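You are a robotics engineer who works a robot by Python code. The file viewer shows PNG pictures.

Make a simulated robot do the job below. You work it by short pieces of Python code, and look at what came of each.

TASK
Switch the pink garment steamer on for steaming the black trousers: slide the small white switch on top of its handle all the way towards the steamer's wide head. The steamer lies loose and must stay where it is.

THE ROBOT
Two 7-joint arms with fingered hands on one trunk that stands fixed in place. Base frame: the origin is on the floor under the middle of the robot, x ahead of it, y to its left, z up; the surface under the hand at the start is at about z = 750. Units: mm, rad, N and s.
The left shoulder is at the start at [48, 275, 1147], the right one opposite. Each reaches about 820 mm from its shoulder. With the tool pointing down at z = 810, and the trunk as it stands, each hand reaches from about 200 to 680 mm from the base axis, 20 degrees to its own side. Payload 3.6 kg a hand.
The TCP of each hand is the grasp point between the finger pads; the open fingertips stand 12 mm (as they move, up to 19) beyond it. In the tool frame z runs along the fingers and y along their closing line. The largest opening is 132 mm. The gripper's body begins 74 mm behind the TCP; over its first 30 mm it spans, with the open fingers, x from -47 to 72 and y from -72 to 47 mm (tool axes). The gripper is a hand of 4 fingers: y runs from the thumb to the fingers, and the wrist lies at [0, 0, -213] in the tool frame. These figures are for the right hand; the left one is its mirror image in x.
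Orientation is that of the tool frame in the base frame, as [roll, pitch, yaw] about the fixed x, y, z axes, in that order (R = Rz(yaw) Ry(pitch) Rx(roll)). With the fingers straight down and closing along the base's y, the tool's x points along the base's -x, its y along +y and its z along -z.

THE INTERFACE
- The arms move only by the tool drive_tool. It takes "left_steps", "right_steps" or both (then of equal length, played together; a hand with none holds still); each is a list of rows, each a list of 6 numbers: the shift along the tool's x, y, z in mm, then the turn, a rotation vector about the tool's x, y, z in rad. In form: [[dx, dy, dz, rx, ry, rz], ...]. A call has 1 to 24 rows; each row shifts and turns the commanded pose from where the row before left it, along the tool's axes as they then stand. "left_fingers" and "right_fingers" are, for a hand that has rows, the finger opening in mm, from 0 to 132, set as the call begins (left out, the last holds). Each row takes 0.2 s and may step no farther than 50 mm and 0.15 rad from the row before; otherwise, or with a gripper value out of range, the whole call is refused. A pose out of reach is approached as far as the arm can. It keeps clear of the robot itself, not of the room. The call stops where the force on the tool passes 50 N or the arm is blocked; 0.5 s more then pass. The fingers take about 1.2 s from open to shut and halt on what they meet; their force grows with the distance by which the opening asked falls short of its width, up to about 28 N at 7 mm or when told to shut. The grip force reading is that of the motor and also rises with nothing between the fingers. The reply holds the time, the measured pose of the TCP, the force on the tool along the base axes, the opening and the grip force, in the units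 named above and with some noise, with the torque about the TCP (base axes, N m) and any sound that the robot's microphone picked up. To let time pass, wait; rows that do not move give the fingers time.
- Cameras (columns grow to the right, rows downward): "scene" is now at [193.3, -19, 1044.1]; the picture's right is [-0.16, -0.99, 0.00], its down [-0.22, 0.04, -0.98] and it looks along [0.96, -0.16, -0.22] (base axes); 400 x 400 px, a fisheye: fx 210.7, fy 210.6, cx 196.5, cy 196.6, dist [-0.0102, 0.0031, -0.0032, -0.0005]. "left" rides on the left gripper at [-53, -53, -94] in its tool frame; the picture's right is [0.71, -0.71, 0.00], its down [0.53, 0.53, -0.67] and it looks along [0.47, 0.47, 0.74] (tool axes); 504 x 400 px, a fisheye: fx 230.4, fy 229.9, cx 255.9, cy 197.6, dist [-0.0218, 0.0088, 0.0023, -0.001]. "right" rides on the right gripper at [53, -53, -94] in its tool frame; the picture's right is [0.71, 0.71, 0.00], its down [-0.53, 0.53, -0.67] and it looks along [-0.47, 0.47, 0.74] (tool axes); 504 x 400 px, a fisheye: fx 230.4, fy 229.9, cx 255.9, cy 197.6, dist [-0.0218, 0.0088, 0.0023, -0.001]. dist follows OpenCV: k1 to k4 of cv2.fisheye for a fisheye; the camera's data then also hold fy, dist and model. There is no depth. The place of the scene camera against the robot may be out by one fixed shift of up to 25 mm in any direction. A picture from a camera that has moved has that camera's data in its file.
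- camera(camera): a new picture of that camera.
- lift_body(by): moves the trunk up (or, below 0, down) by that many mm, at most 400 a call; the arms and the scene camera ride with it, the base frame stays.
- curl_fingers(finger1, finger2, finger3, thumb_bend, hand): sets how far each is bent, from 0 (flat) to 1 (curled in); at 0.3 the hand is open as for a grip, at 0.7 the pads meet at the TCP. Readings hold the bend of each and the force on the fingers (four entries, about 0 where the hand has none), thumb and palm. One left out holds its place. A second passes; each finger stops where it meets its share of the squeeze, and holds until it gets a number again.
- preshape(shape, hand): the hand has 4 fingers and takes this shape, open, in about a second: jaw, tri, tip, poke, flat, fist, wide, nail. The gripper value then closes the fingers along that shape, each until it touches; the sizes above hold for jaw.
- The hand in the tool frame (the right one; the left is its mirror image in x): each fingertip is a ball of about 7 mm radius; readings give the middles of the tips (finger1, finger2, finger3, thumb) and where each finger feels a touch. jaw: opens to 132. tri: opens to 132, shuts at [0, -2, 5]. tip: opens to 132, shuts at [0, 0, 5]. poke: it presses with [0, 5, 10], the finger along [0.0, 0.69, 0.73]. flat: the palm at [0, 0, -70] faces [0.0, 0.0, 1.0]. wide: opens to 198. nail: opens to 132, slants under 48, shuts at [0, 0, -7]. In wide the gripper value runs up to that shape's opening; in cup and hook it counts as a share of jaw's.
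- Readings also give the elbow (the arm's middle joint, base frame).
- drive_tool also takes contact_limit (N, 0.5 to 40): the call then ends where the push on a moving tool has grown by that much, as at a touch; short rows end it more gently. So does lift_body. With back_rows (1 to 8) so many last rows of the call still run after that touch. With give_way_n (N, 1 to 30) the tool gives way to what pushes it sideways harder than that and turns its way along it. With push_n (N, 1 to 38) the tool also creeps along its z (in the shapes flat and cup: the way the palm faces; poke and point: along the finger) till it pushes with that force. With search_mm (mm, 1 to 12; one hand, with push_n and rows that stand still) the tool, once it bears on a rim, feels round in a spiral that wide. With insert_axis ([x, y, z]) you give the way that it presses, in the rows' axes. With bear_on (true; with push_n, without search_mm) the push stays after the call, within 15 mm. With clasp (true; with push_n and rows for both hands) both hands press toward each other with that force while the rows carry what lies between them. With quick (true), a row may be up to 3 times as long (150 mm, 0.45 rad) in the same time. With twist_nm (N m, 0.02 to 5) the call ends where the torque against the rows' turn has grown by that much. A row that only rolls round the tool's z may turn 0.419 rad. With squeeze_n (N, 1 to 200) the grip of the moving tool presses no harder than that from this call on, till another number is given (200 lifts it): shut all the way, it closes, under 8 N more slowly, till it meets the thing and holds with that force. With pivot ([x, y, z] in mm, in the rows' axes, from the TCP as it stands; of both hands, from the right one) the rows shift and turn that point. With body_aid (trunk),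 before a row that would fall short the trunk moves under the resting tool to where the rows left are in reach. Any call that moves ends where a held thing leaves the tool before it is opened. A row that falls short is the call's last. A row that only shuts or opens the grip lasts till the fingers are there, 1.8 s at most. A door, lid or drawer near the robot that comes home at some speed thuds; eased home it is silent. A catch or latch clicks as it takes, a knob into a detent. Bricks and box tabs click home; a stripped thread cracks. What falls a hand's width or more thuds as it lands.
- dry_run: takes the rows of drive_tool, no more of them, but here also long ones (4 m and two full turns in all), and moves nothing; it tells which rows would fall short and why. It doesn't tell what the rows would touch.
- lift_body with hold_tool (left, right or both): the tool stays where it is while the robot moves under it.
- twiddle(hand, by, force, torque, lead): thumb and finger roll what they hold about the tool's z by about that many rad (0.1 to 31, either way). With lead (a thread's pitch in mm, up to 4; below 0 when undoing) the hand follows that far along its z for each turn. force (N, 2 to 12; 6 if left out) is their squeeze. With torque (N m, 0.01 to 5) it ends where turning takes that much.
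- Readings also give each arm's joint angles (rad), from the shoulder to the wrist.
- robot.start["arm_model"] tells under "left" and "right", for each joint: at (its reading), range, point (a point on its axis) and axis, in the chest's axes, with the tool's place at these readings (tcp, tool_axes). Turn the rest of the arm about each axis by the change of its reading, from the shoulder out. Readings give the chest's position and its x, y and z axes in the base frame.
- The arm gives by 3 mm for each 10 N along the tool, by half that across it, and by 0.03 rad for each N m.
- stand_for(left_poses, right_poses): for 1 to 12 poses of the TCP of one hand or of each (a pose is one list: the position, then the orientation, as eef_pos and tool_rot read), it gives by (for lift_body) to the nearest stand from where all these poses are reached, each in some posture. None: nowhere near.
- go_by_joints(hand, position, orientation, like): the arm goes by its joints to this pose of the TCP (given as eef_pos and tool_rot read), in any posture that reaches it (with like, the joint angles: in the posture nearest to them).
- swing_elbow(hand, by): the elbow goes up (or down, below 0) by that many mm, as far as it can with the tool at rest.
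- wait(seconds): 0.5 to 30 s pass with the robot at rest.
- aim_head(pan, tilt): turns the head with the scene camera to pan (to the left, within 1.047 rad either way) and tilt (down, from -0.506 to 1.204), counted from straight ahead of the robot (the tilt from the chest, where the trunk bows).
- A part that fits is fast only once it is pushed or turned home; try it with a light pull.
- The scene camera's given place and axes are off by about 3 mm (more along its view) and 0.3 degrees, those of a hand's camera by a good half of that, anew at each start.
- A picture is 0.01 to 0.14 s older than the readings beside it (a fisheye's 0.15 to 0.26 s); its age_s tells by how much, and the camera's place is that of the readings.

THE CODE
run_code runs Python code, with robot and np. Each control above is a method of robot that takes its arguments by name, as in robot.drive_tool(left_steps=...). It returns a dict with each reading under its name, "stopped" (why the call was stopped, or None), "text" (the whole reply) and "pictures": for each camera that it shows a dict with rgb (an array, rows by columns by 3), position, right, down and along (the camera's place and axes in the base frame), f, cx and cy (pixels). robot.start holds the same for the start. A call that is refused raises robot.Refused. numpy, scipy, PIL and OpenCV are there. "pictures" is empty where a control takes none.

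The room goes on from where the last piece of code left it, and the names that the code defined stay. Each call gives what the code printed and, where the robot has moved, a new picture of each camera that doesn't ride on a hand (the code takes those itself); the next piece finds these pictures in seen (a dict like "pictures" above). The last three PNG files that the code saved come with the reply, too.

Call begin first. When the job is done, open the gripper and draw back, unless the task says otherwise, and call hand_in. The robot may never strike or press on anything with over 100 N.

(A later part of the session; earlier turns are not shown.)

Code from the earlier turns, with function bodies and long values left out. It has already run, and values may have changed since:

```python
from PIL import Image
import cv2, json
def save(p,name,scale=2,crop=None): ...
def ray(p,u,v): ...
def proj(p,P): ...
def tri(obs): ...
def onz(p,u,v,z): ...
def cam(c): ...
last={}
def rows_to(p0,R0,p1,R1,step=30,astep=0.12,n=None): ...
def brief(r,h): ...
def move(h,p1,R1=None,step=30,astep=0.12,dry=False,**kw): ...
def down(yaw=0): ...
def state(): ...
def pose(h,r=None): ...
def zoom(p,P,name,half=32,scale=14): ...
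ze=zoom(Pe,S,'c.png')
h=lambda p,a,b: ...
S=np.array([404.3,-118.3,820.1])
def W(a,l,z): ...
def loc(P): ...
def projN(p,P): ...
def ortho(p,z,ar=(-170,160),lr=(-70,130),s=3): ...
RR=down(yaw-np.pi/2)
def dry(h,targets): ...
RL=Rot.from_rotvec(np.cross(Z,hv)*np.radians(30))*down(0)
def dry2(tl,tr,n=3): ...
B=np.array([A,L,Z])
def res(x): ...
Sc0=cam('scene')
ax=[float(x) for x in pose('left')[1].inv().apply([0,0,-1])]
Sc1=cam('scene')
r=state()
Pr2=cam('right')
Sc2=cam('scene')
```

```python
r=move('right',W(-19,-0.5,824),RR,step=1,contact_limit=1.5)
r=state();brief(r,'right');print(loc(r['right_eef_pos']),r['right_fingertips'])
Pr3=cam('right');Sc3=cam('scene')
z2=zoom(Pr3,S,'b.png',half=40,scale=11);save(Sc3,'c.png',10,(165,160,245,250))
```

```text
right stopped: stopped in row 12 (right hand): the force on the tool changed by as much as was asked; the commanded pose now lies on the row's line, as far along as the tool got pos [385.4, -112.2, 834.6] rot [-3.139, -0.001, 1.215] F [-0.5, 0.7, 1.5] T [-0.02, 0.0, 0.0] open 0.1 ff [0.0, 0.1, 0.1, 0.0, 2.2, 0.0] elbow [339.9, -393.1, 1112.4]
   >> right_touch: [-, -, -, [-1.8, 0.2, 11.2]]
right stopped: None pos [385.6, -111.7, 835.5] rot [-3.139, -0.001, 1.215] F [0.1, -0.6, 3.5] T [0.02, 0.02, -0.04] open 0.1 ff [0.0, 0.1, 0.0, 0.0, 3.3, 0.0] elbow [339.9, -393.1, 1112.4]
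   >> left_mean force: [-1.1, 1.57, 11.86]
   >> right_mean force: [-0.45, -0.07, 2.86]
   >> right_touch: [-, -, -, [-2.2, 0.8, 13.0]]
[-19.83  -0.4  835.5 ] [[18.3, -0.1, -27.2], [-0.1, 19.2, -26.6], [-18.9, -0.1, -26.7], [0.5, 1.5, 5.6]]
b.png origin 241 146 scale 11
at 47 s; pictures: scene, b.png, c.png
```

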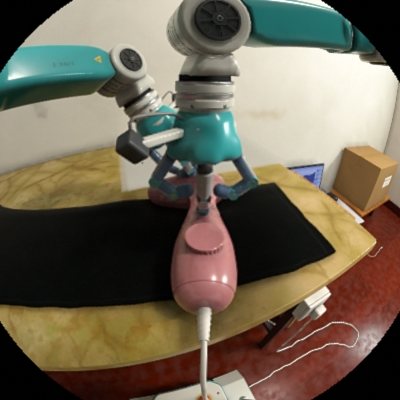

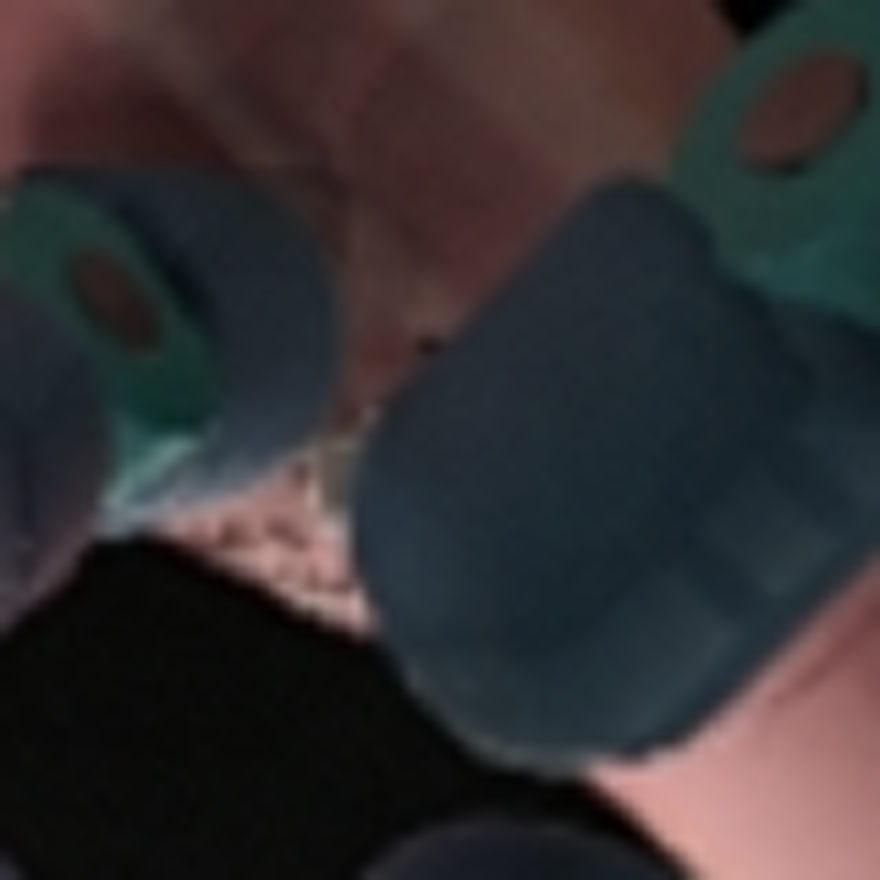

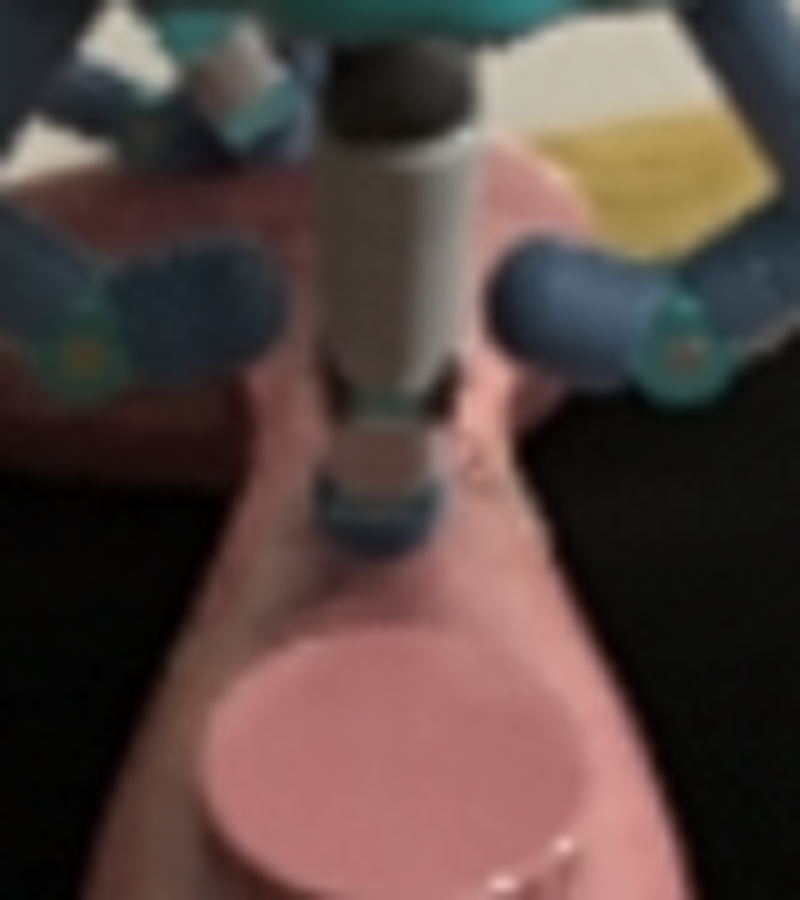

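```python
def rstep(rows,**kw):
    r=robot.drive_tool(right_steps=rows,**kw);last.update(r)
    st=r['stopped'];txt=[l for l in r['text'].split('\n') if any(w in l.lower() for w in ['sound','heard','click','micro'])]
    r=state()
    txt+=[l for l in r['text'].split('\n') if any(w in l.lower() for w in ['sound','heard','click','micro'])]
    Fr=np.array(r['right_mean force']);Fl=np.array(r['left_mean force'])
    print('stop' if st else 'ok','R',loc(r['right_eef_pos']),'F(a,l,z)',B@Fr,'touch',r.get('right_touch'),'thumb',r['right_fingertips'][3],'| L',loc(r['left_eef_pos']),B@Fl,txt)
    return r
rstep([[0,0,-1.2,0,0,0],[-1,0,0,0,0,0]])
for i in range(3):
    r=rstep([[0,1,0.2,0,0,0]]*3,contact_limit=3)
Pr3=cam('right');Sc3=cam('scene')
z2=zoom(Pr3,S,'b.png',half=40,scale=11);save(Sc3,'c.png',10,(165,160,245,250))
```

```text
ok R [-19.15   0.07 834.5 ] F(a,l,z) [0.7  0.4  1.14] touch [None, None, None, [-1.5, -0.4, 13.0]] thumb [0.4, -0.1, 4.8] | L [106.91  23.95 826.6 ] [-1.18  0.74 12.34] []
ok R [-14.86  -1.1  835.1 ] F(a,l,z) [-0.46 -0.32  1.98] touch [None, None, None, [-1.2, 0.1, 12.5]] thumb [0.2, 0.2, 5.3] | L [106.91  23.95 826.5 ] [-0.95  0.69 11.57] []
ok R [-13.04  -1.7  835.5 ] F(a,l,z) [-0.04  0.27  0.87] touch [None, None, None, [-0.6, 0.1, 13.0]] thumb [-0.5, 0.0, 5.5] | L [106.88  24.04 826.5 ] [-1.08  0.98 11.69] []
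ok R [-10.7   -2.52 834.4 ] F(a,l,z) [0.51 0.06 1.3 ] touch [None, None, None, [-1.5, -0.2, 12.4]] thumb [-0.2, -0.9, 5.9] | L [106.84  24.13 826.5 ] [-1.36  1.15 11.66] []
b.png origin 232 137 scale 11
at 53 s; pictures: scene, b.png, c.png
```

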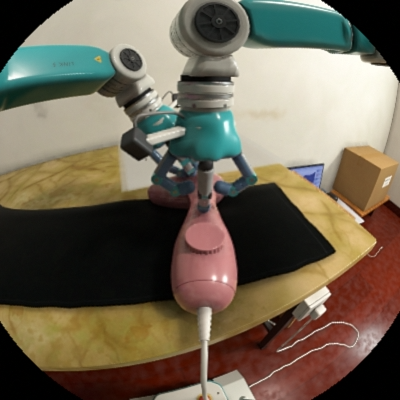

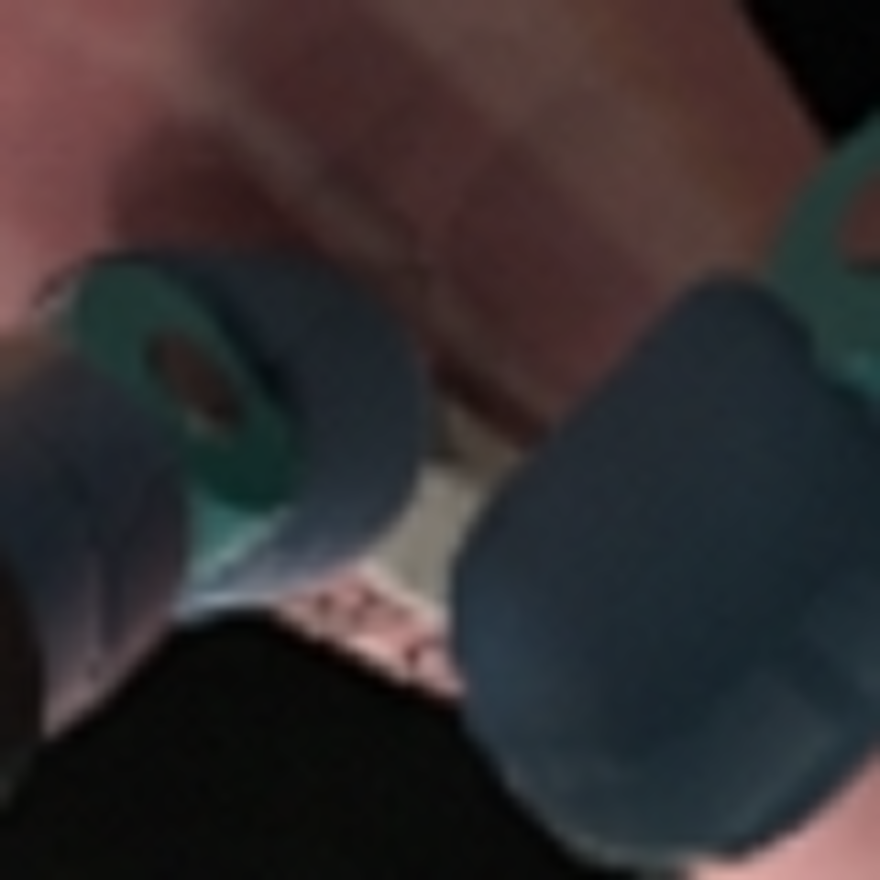

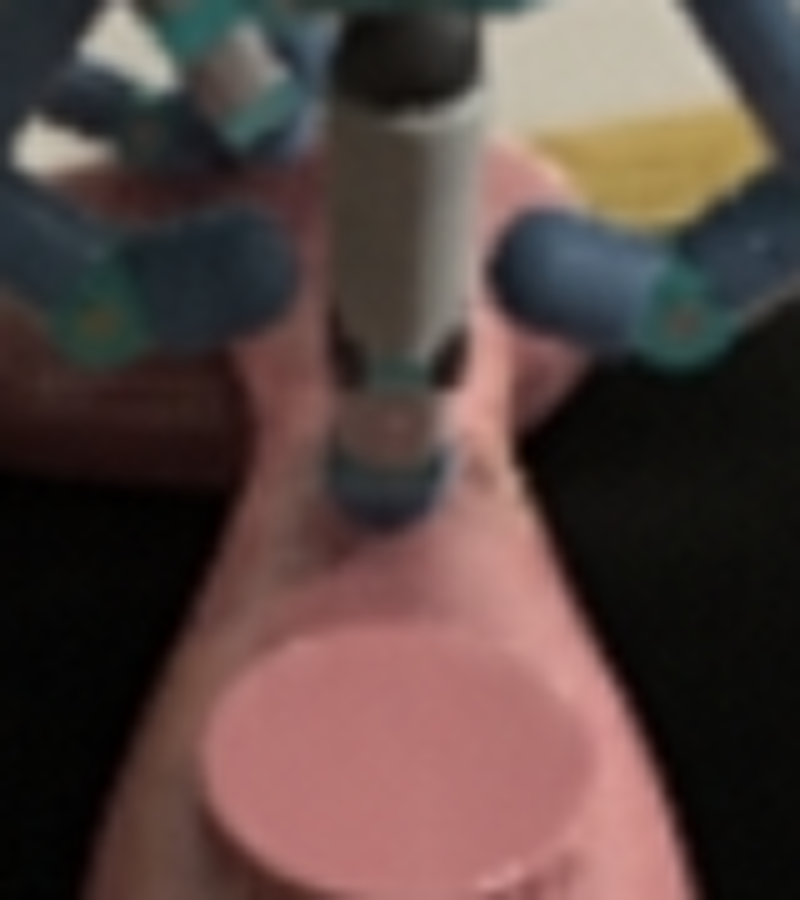

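```python
for i in range(4):
    r=rstep([[0,1,0.2,0,0,0]]*2,contact_limit=6)
    if abs((B@np.array(r['right_mean force']))[0])>7: break
Pr3=cam('right');Sc3=cam('scene')
z2=zoom(Pr3,S,'b.png',half=40,scale=11);save(Sc3,'c.png',10,(165,160,245,250))
```

```text
ok R [ -7.92  -1.38 834.8 ] F(a,l,z) [-0.23 -0.05  0.73] touch [None, None, None, [-0.9, 0.9, 12.1]] thumb [-0.2, -0.9, 5.9] | L [106.84  24.13 826.5 ] [-1.31  1.54 12.22] []
ok R [ -5.33  -2.86 833.6 ] F(a,l,z) [-1.23  0.43  0.74] touch [None, None, None, [0.1, 4.5, 8.8]] thumb [0.6, -0.3, 4.4] | L [106.88  24.04 826.5 ] [-0.64  1.14 12.29] []
ok R [ -5.24  -1.12 833.9 ] F(a,l,z) [-0.35  0.1   0.69] touch [None, None, None, [-0.2, 3.1, 10.1]] thumb [0.6, -0.3, 4.4] | L [106.88  24.04 826.5 ] [-1.54  1.73 11.64] []
ok R [ -2.87  -1.18 832.7 ] F(a,l,z) [-0.48 -0.06  0.38] touch [None, None, None, [-1.5, 2.8, 10.7]] thumb [-0.4, 1.4, 4.8] | L [106.88  24.04 826.5 ] [-1.36  1.36 12.  ] ['heard: click']
b.png origin 223 133 scale 11
at 58 s; pictures: scene, b.png, c.png
```

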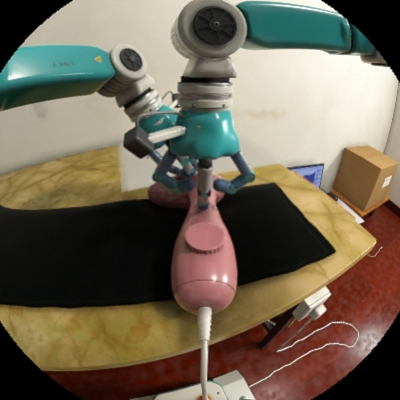

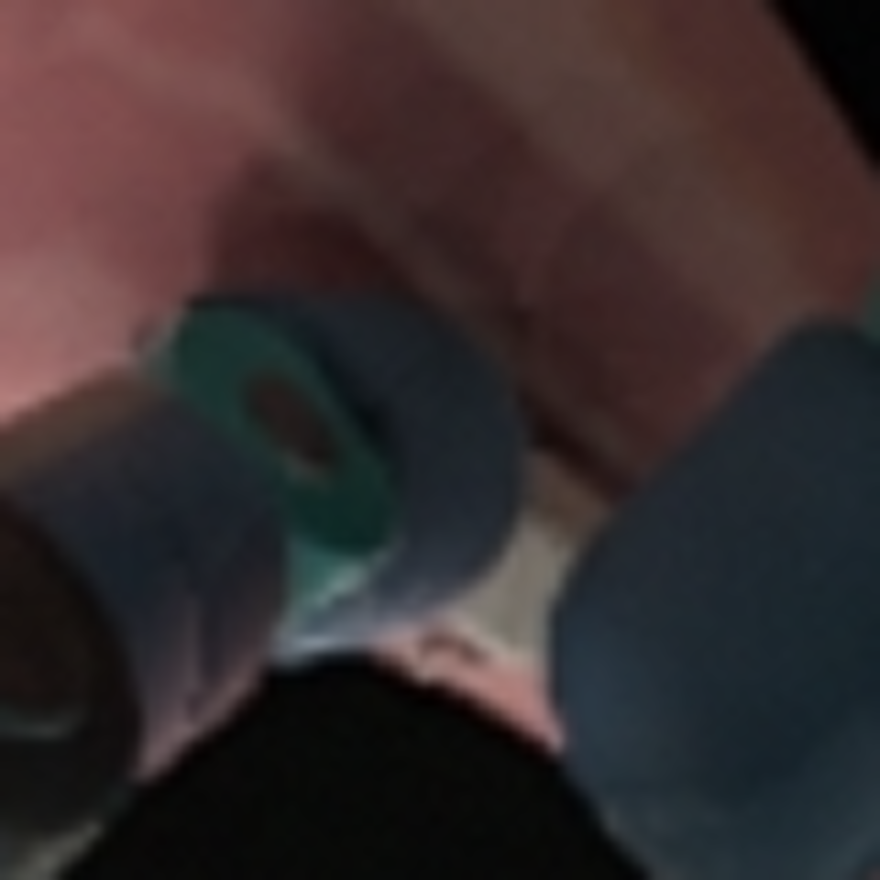

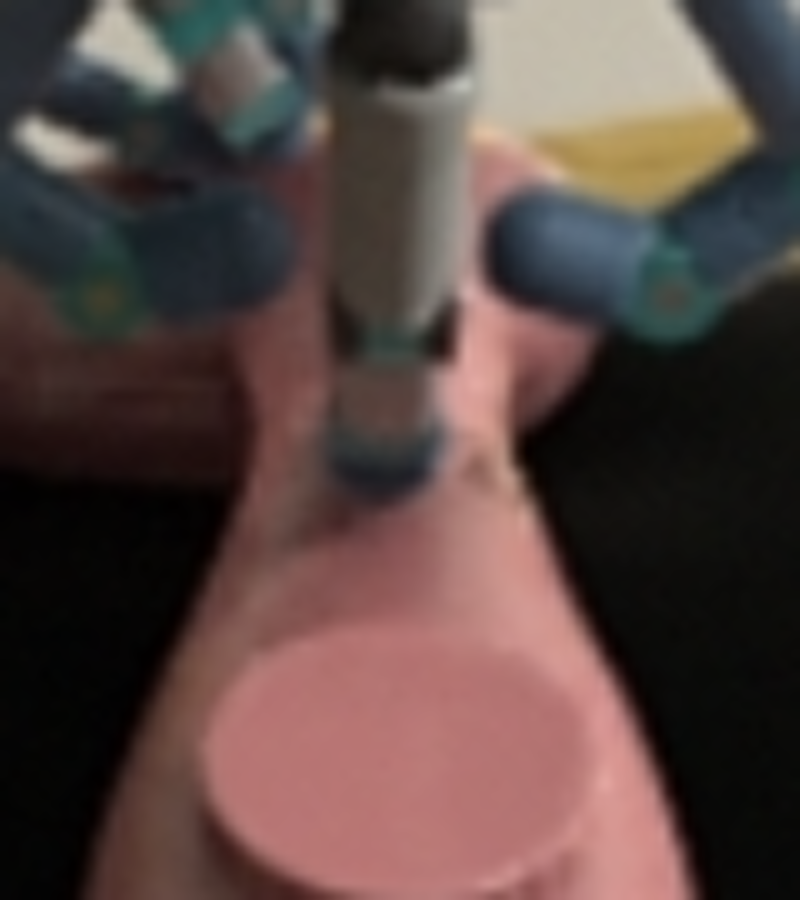

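```python
for i in range(6):
    r=rstep([[0,1,0.3,0,0,0]]*2,contact_limit=4)
    if abs((B@np.array(r['right_mean force']))[0])>3.5: break
Pr3=cam('right');Sc3=cam('scene')
z2=zoom(Pr3,S,'b.png',half=40,scale=11);save(Sc3,'c.png',10,(165,160,245,250))
```

```text
ok R [ -0.9   -2.15 832.4 ] F(a,l,z) [-1.02  0.04  0.66] touch [None, None, None, [-0.2, 1.4, 10.5]] thumb [0.1, 0.6, 5.4] | L [106.88  24.04 826.5 ] [-1.01  1.45 11.68] []
ok R [  0.02  -1.49 832.  ] F(a,l,z) [-0.35  0.07  1.67] touch [None, None, None, [-0.7, 3.1, 11.1]] thumb [0.1, 1.1, 5.5] | L [106.88  24.04 826.4 ] [-0.73  1.22 11.97] []
ok R [  1.64  -1.52 831.2 ] F(a,l,z) [-0.65 -0.27  1.17] touch [None, None, None, [-1.5, 3.0, 9.6]] thumb [-0.5, 0.2, 5.3] | L [106.84  24.13 826.4 ] [-0.53  1.56 12.21] []
ok R [  5.29  -1.   831.1 ] F(a,l,z) [-1.11  0.17  1.68] touch [None, None, None, [-0.8, 2.7, 10.8]] thumb [0.2, 1.0, 5.4] | L [106.78  24.01 826.5 ] [-0.68  0.82 11.83] ['heard: click']
ok R [  7.68  -0.53 830.5 ] F(a,l,z) [-1.91 -0.25  4.14] touch [None, None, None, [-0.7, 1.7, 11.9]] thumb [0.1, -1.0, 4.0] | L [106.9   24.26 826.5 ] [-0.38  1.8  12.03] []
ok R [  6.85  -0.31 831.1 ] F(a,l,z) [-4.95 -0.09  5.98] touch [None, None, None, [-1.5, 2.5, 10.0]] thumb [0.0, -0.6, 6.5] | L [107.32  23.99 826.3 ] [ 0.99  1.83 11.84] []
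b.png origin 208 125 scale 11
at 66 s; pictures: scene, b.png, c.png
```

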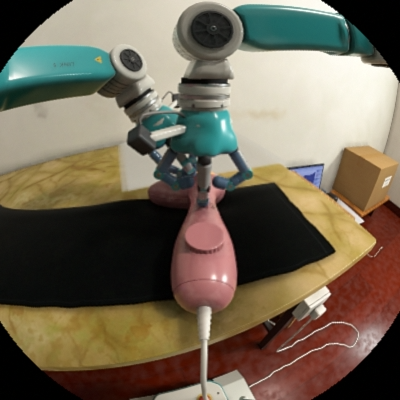

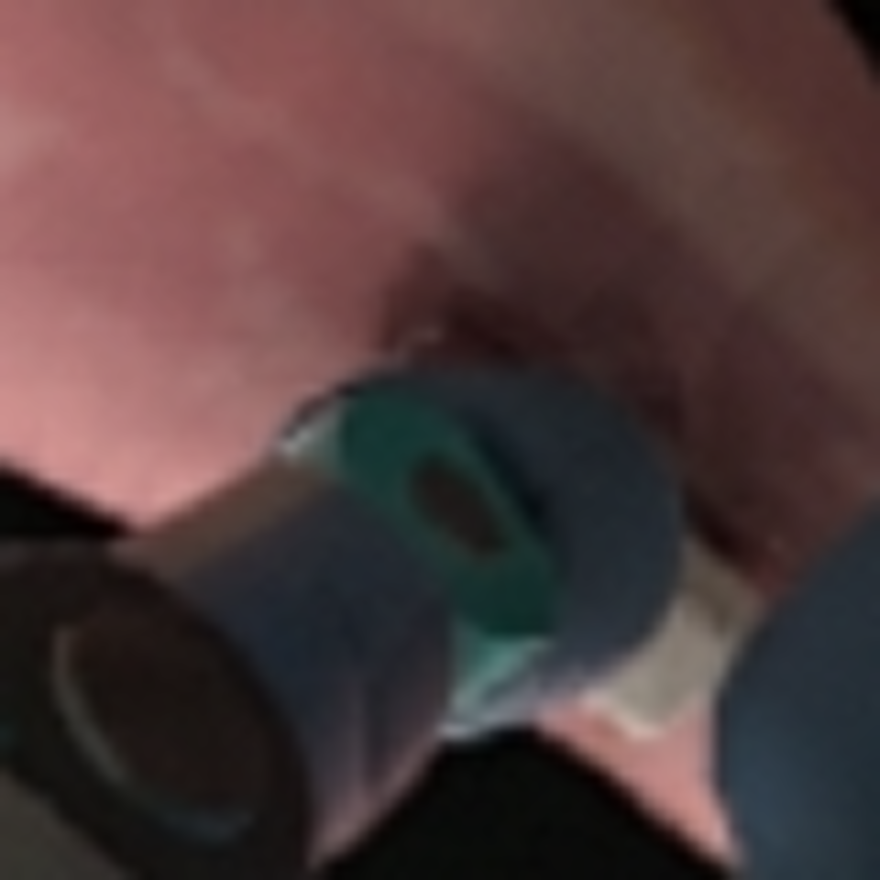

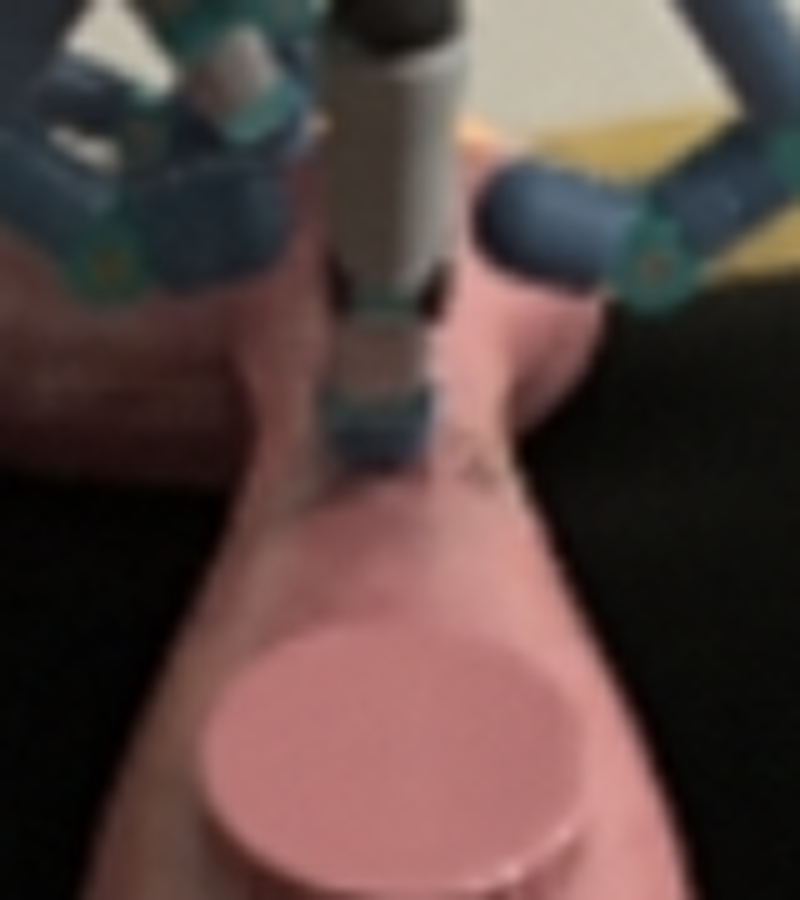

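```python
rstep([[0,0,-2,0,0,0],[0,-0.5,-3,0,0,0],[0,-1,-5,0,0,0],[0,-3,-10,0,0,0]])
move('right',W(-20,-35,875),RR,step=12)
state();Pr4=cam('right')
save(Pr4,'a.png');z4=zoom(Pr4,W(8,0,817),'b.png',half=32,scale=14)
```

```text
ok R [  4.61  -0.62 848.  ] F(a,l,z) [ 0.14 -0.18  0.53] touch None thumb [-0.1, 0.3, 5.3] | L [107.26  23.87 826.3 ] [-1.26  2.57 12.67] []
right stopped: None pos [374.6, -145.7, 875.6] rot [-3.141, -0.001, 1.214] F [0.1, 0.0, 0.2] T [0.02, 0.0, 0.03] open 0.1 ff [0.0, 0.0, 0.1, 0.0, 0.1, 0.1] elbow [323.5, -426.3, 1138.0]
b.png origin 285 97 scale 14
at 69 s; pictures: scene, a.png, b.png
```

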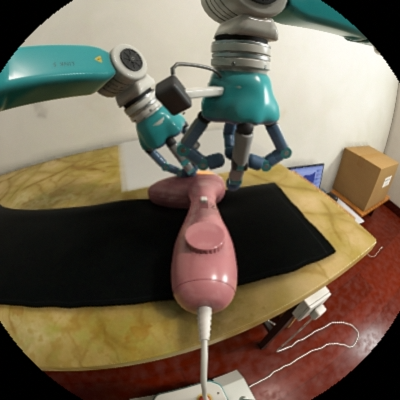

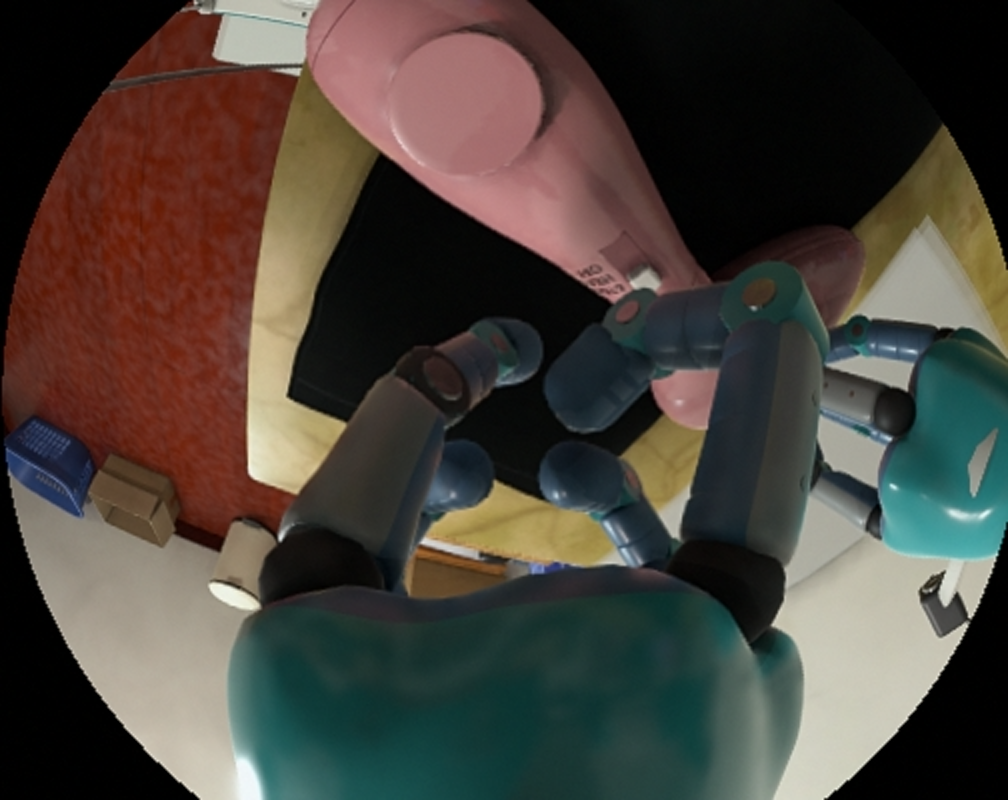

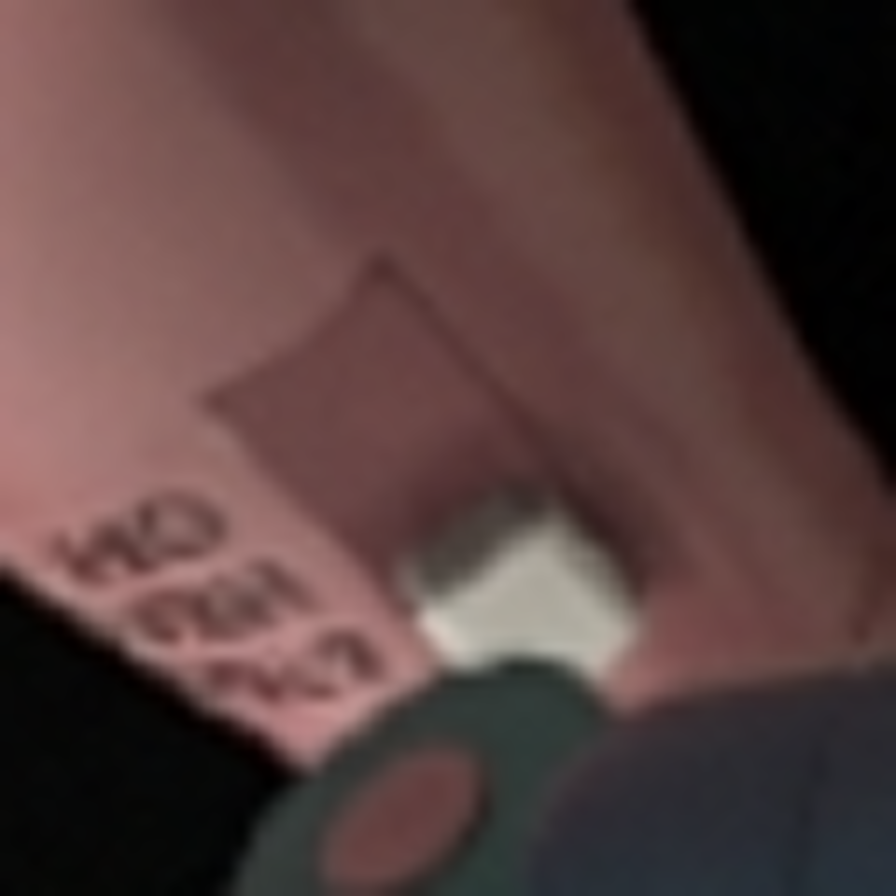

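```python
pl=pose('left')[0]
move('left',pl+[0,0,10],RL,step=2)
move('left',pl+[0,0,60],RL,step=15)
move('left',W(105,120,950),RL)
move('left',[419,160,1050],down())
move('right',[420,-150,930],down())
r=robot.preshape(shape='jaw',hand='right');last.update(r)
r=robot.drive_tool(left_steps=[[0]*6],right_steps=[[0]*6],left_fingers=132,right_fingers=132);last.update(r)
move('right',[438.8,-90.4,885],down());state();Qc=cam('right')
move('right',[438.9,-150.8,885.4],down());state();Qe=cam('right')
save(Qe,'a.png');qc=zoom(Qc,S,'b.png');qe=zoom(Qe,S,'c.png')
```

```text
left stopped: None pos [512.0, -134.6, 829.0] rot [-2.632, -0.091, 3.121] F [0.6, -0.4, -0.5] T [-0.02, 0.0, -0.01] open 0.0 ff [0.0, 0.1, 0.0, 0.0, 0.0, 0.0] elbow [331.1, 177.3, 1060.4]
left stopped: None pos [512.4, -133.3, 887.3] rot [-2.629, -0.086, 3.113] F [1.0, 0.3, 0.4] T [-0.01, 0.0, 0.01] open 0.0 ff [0.0, 0.1, 0.0, 0.1, 0.1, 0.0] elbow [345.2, 190.9, 1089.9]
left stopped: None pos [544.4, -42.7, 951.2] rot [-2.62, -0.086, 3.121] F [0.1, -0.3, -0.3] T [0.0, -0.01, 0.01] open 0.0 ff [0.0, 0.0, 0.0, 0.0, 0.1, 0.0] elbow [359.7, 270.6, 1118.8]
left stopped: None pos [419.8, 159.1, 1048.6] rot [-3.138, -0.003, -3.139] F [-0.4, -0.3, 0.5] T [0.01, -0.04, 0.01] open 0.0 ff [0.0, 0.0, 0.0, 0.0, 0.1, 0.0] elbow [316.5, 425.9, 1216.1]
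right stopped: None pos [421.4, -149.9, 928.9] rot [-3.136, -0.003, 3.137] F [0.4, -0.3, -0.2] T [-0.02, 0.0, 0.04] open 0.1 ff [0.0, 0.0, 0.1, 0.0, 0.1, 0.1] elbow [322.3, -422.4, 1171.7]
right stopped: None pos [439.4, -89.7, 884.5] rot [-3.14, 0.006, -3.138] F [0.4, 0.1, 0.4] T [0.0, 0.0, -0.02] open 131.7 ff [0.1, 0.0, 0.0, 0.0, 0.0, 0.1] elbow [350.4, -363.7, 1140.0]
right stopped: None pos [439.1, -150.1, 887.2] rot [3.137, -0.001, 3.138] F [0.8, 0.0, 0.1] T [-0.03, 0.02, 0.05] open 131.7 ff [0.1, 0.0, 0.0, 0.1, 0.0, 0.0] elbow [330.2, -415.9, 1151.3]
b.png origin 230 44 scale 14
c.png origin 283 97 scale 14
at 85 s; pictures: scene, a.png, b.png, c.png
```

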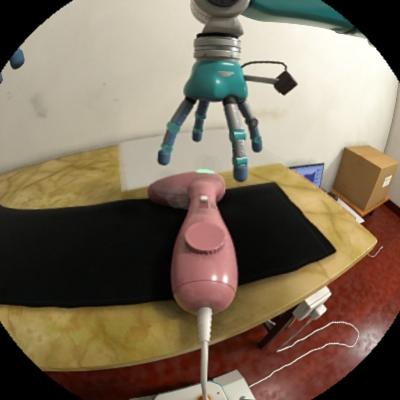

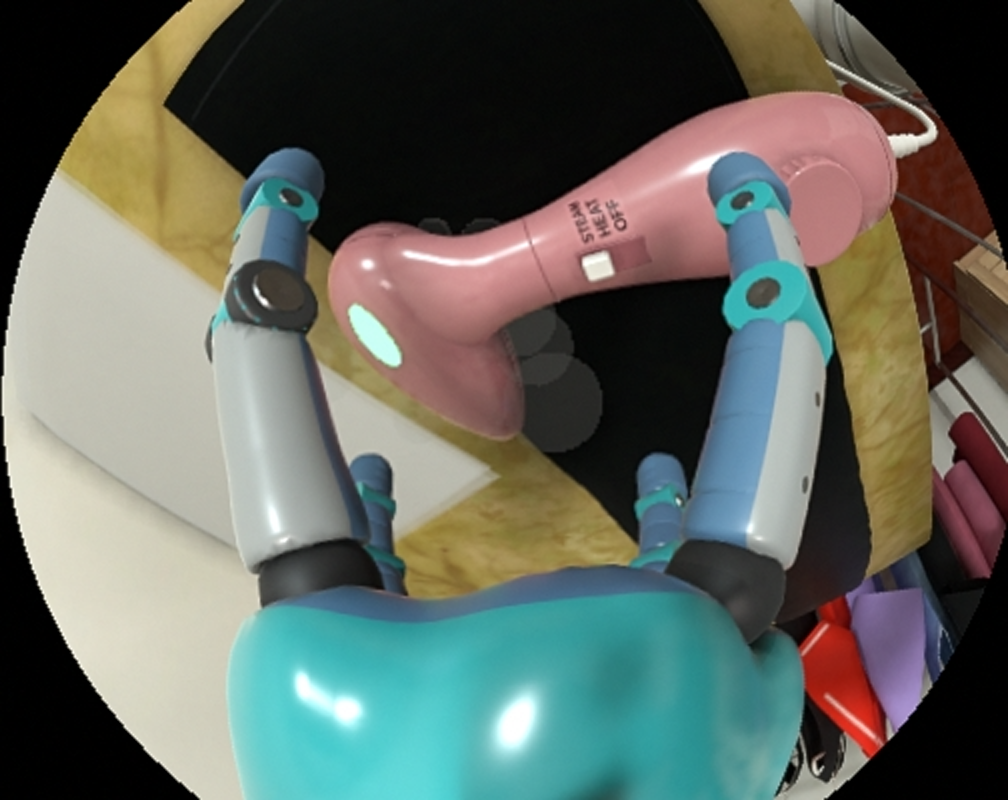

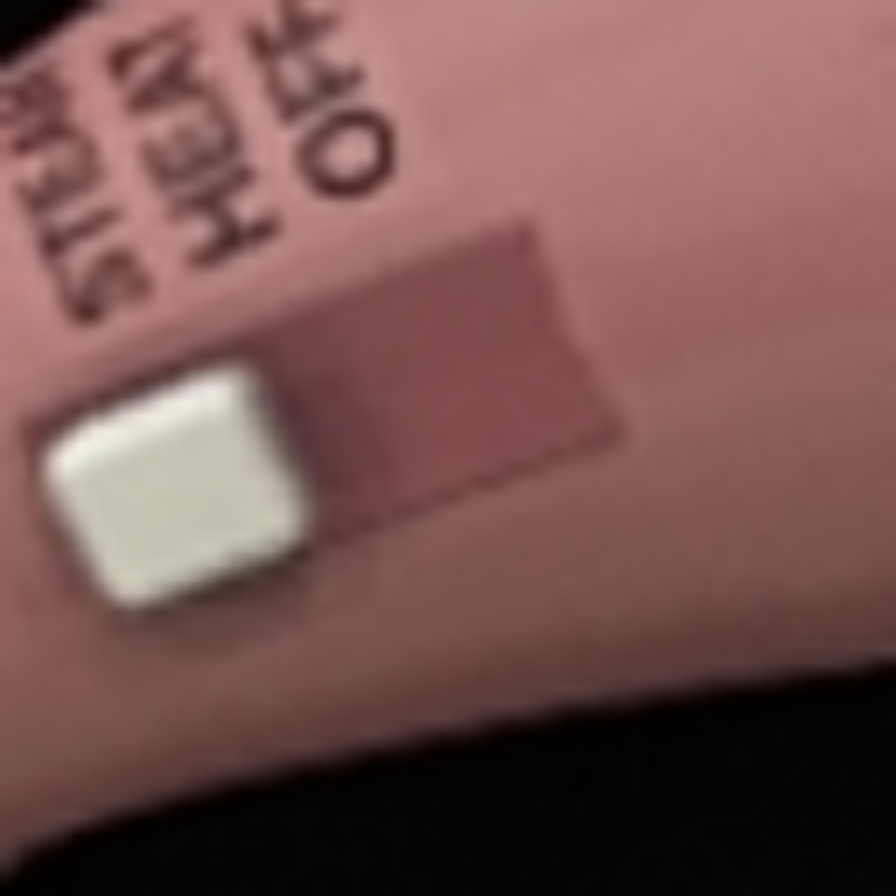

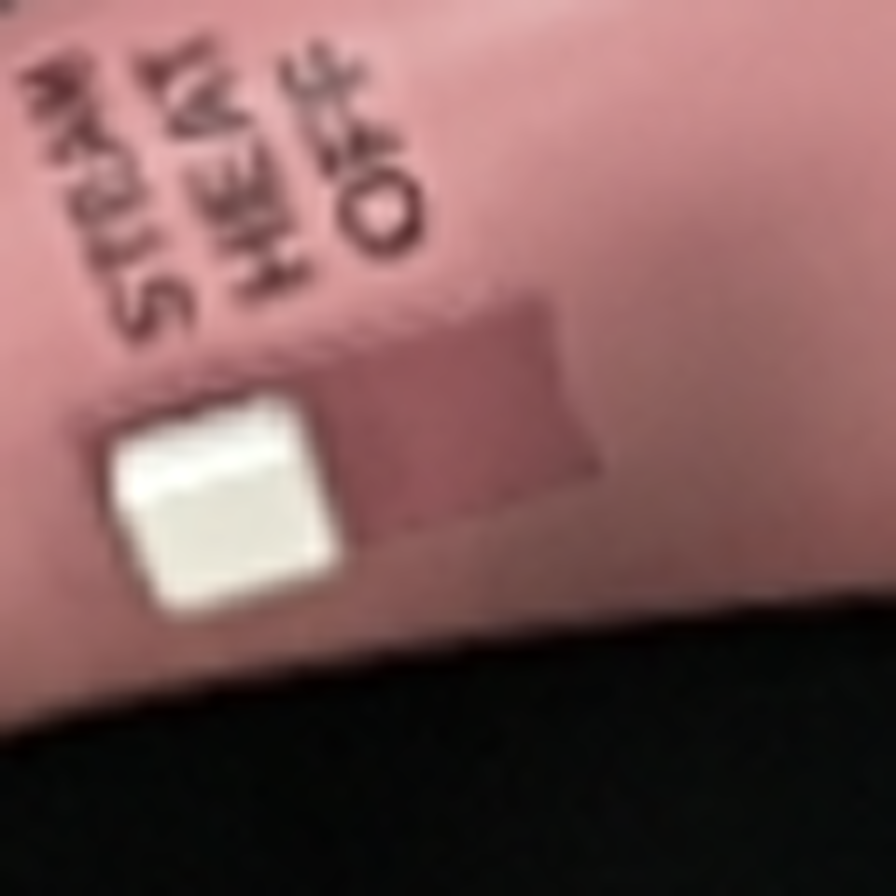

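```python
move('right',[430,-160,980],down())
move('right',[390,-290,1080],down())
r=robot.wait(seconds=3);last.update(r);brief(r,'right');brief(r,'left')
print('switch top far left now',loc(onz(*qc(125,615),817.0)),'(was a=5.4)')
print('O now',loc(onz(*qe(380,215),813.1)),'was',loc(onz(*ze(386,248),813.1)))
Sc5=cam('scene')
Image.fromarray(np.hstack([cv2.resize(p['rgb'][150:330,135:260],None,fx=4,fy=4,interpolation=cv2.INTER_CUBIC) for p in (Sc0,Sc5)])).save('a.png')
save(cam('right'),'b.png')
```

```text
right stopped: None pos [430.3, -161.9, 980.1] rot [-3.14, -0.005, -3.141] F [0.1, 0.2, 0.7] T [0.01, 0.01, 0.01] open 131.7 ff [0.1, 0.0, 0.0, 0.0, 0.1, 0.0] elbow [321.4, -427.6, 1196.8]
right stopped: None pos [390.0, -288.3, 1079.3] rot [3.139, 0.005, -3.139] F [0.2, 0.1, 0.7] T [-0.01, -0.01, 0.03] open 131.7 ff [0.0, 0.0, 0.0, 0.0, 0.0, 0.0] elbow [223.7, -521.7, 1240.4]
right stopped: None pos [389.9, -288.6, 1079.2] rot [3.141, 0.003, -3.139] F [0.3, 0.0, -0.4] T [-0.01, 0.02, -0.04] open 131.7 ff [0.0, 0.0, 0.0, 0.1, 0.0, 0.0] elbow [223.7, -521.7, 1240.4]
   >> left_mean force: [-0.1, 0.04, -0.09]
   >> right_mean force: [-0.07, -0.01, 0.07]
left stopped: None pos [419.9, 158.7, 1047.5] rot [-3.138, -0.005, -3.139] F [-0.5, 0.1, -0.7] T [0.02, 0.02, 0.01] open 131.7 ff [0.1, 0.1, 0.1, 0.1, 0.1, 0.0] elbow [317.5, 425.9, 1215.5]
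   >> left_mean force: [-0.1, 0.04, -0.09]
   >> right_mean force: [-0.07, -0.01, 0.07]
switch top far left now [ 18.55   1.16 817.  ] (was a=5.4)
O now [ -0.51 -12.97 813.1 ] was [  0.11 -13.89 813.1 ]
at 91 s; pictures: scene, a.png, b.png
```

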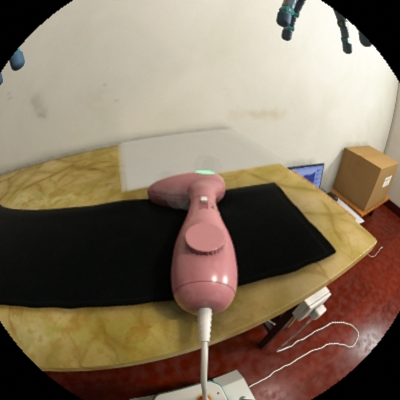

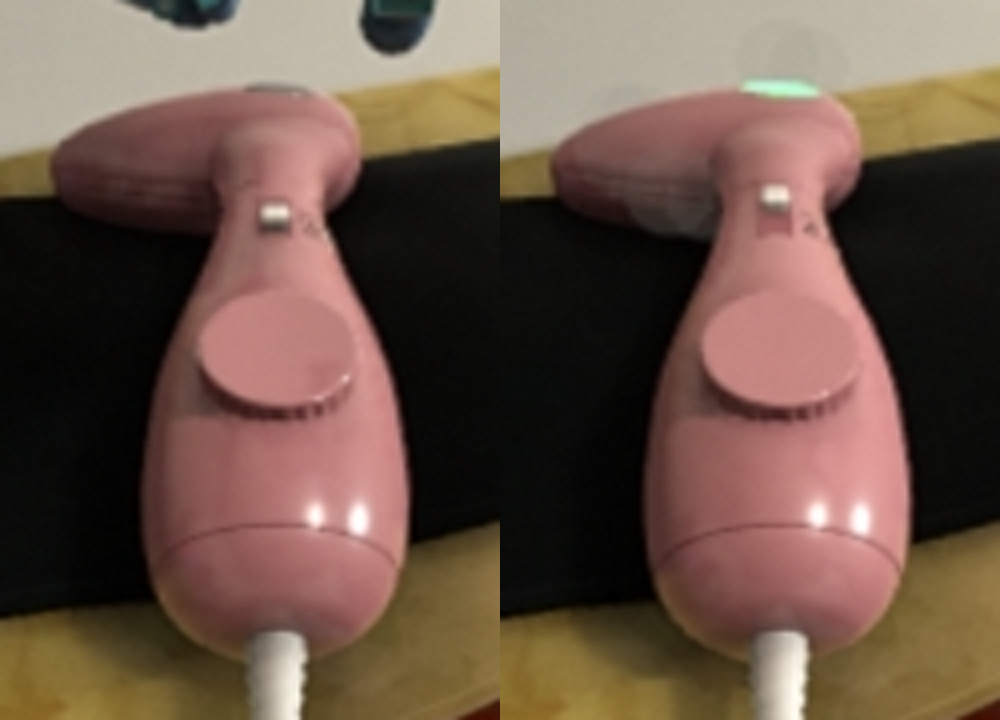

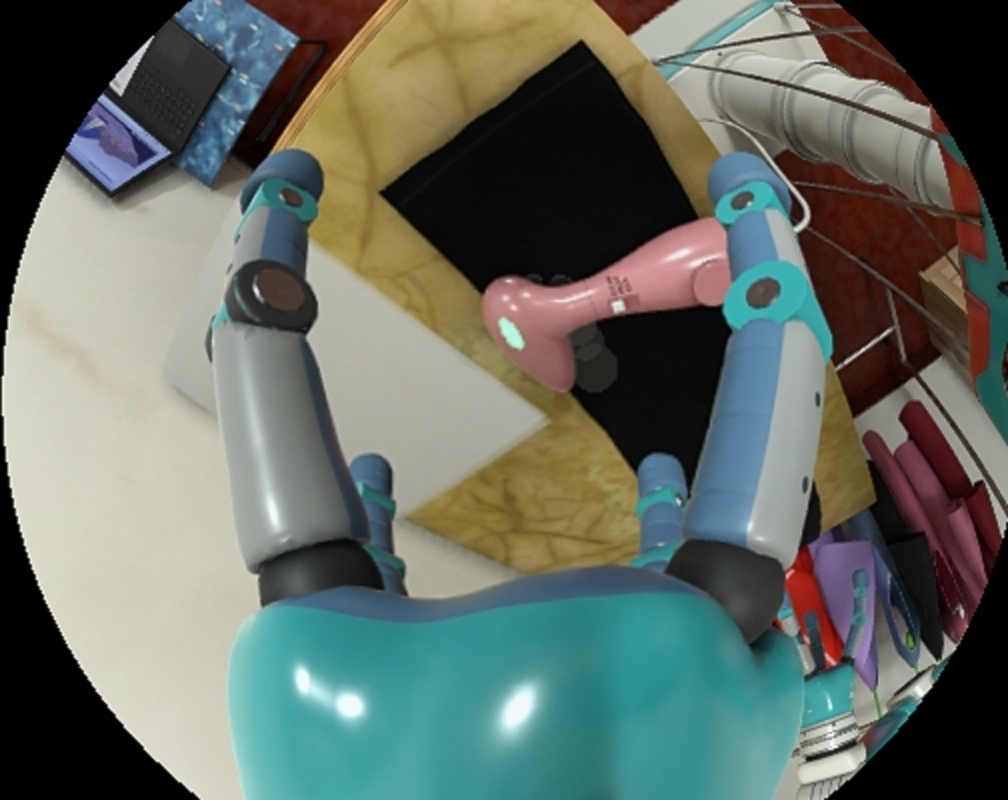

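Request:
hand_in()

```text
Handed in.
```

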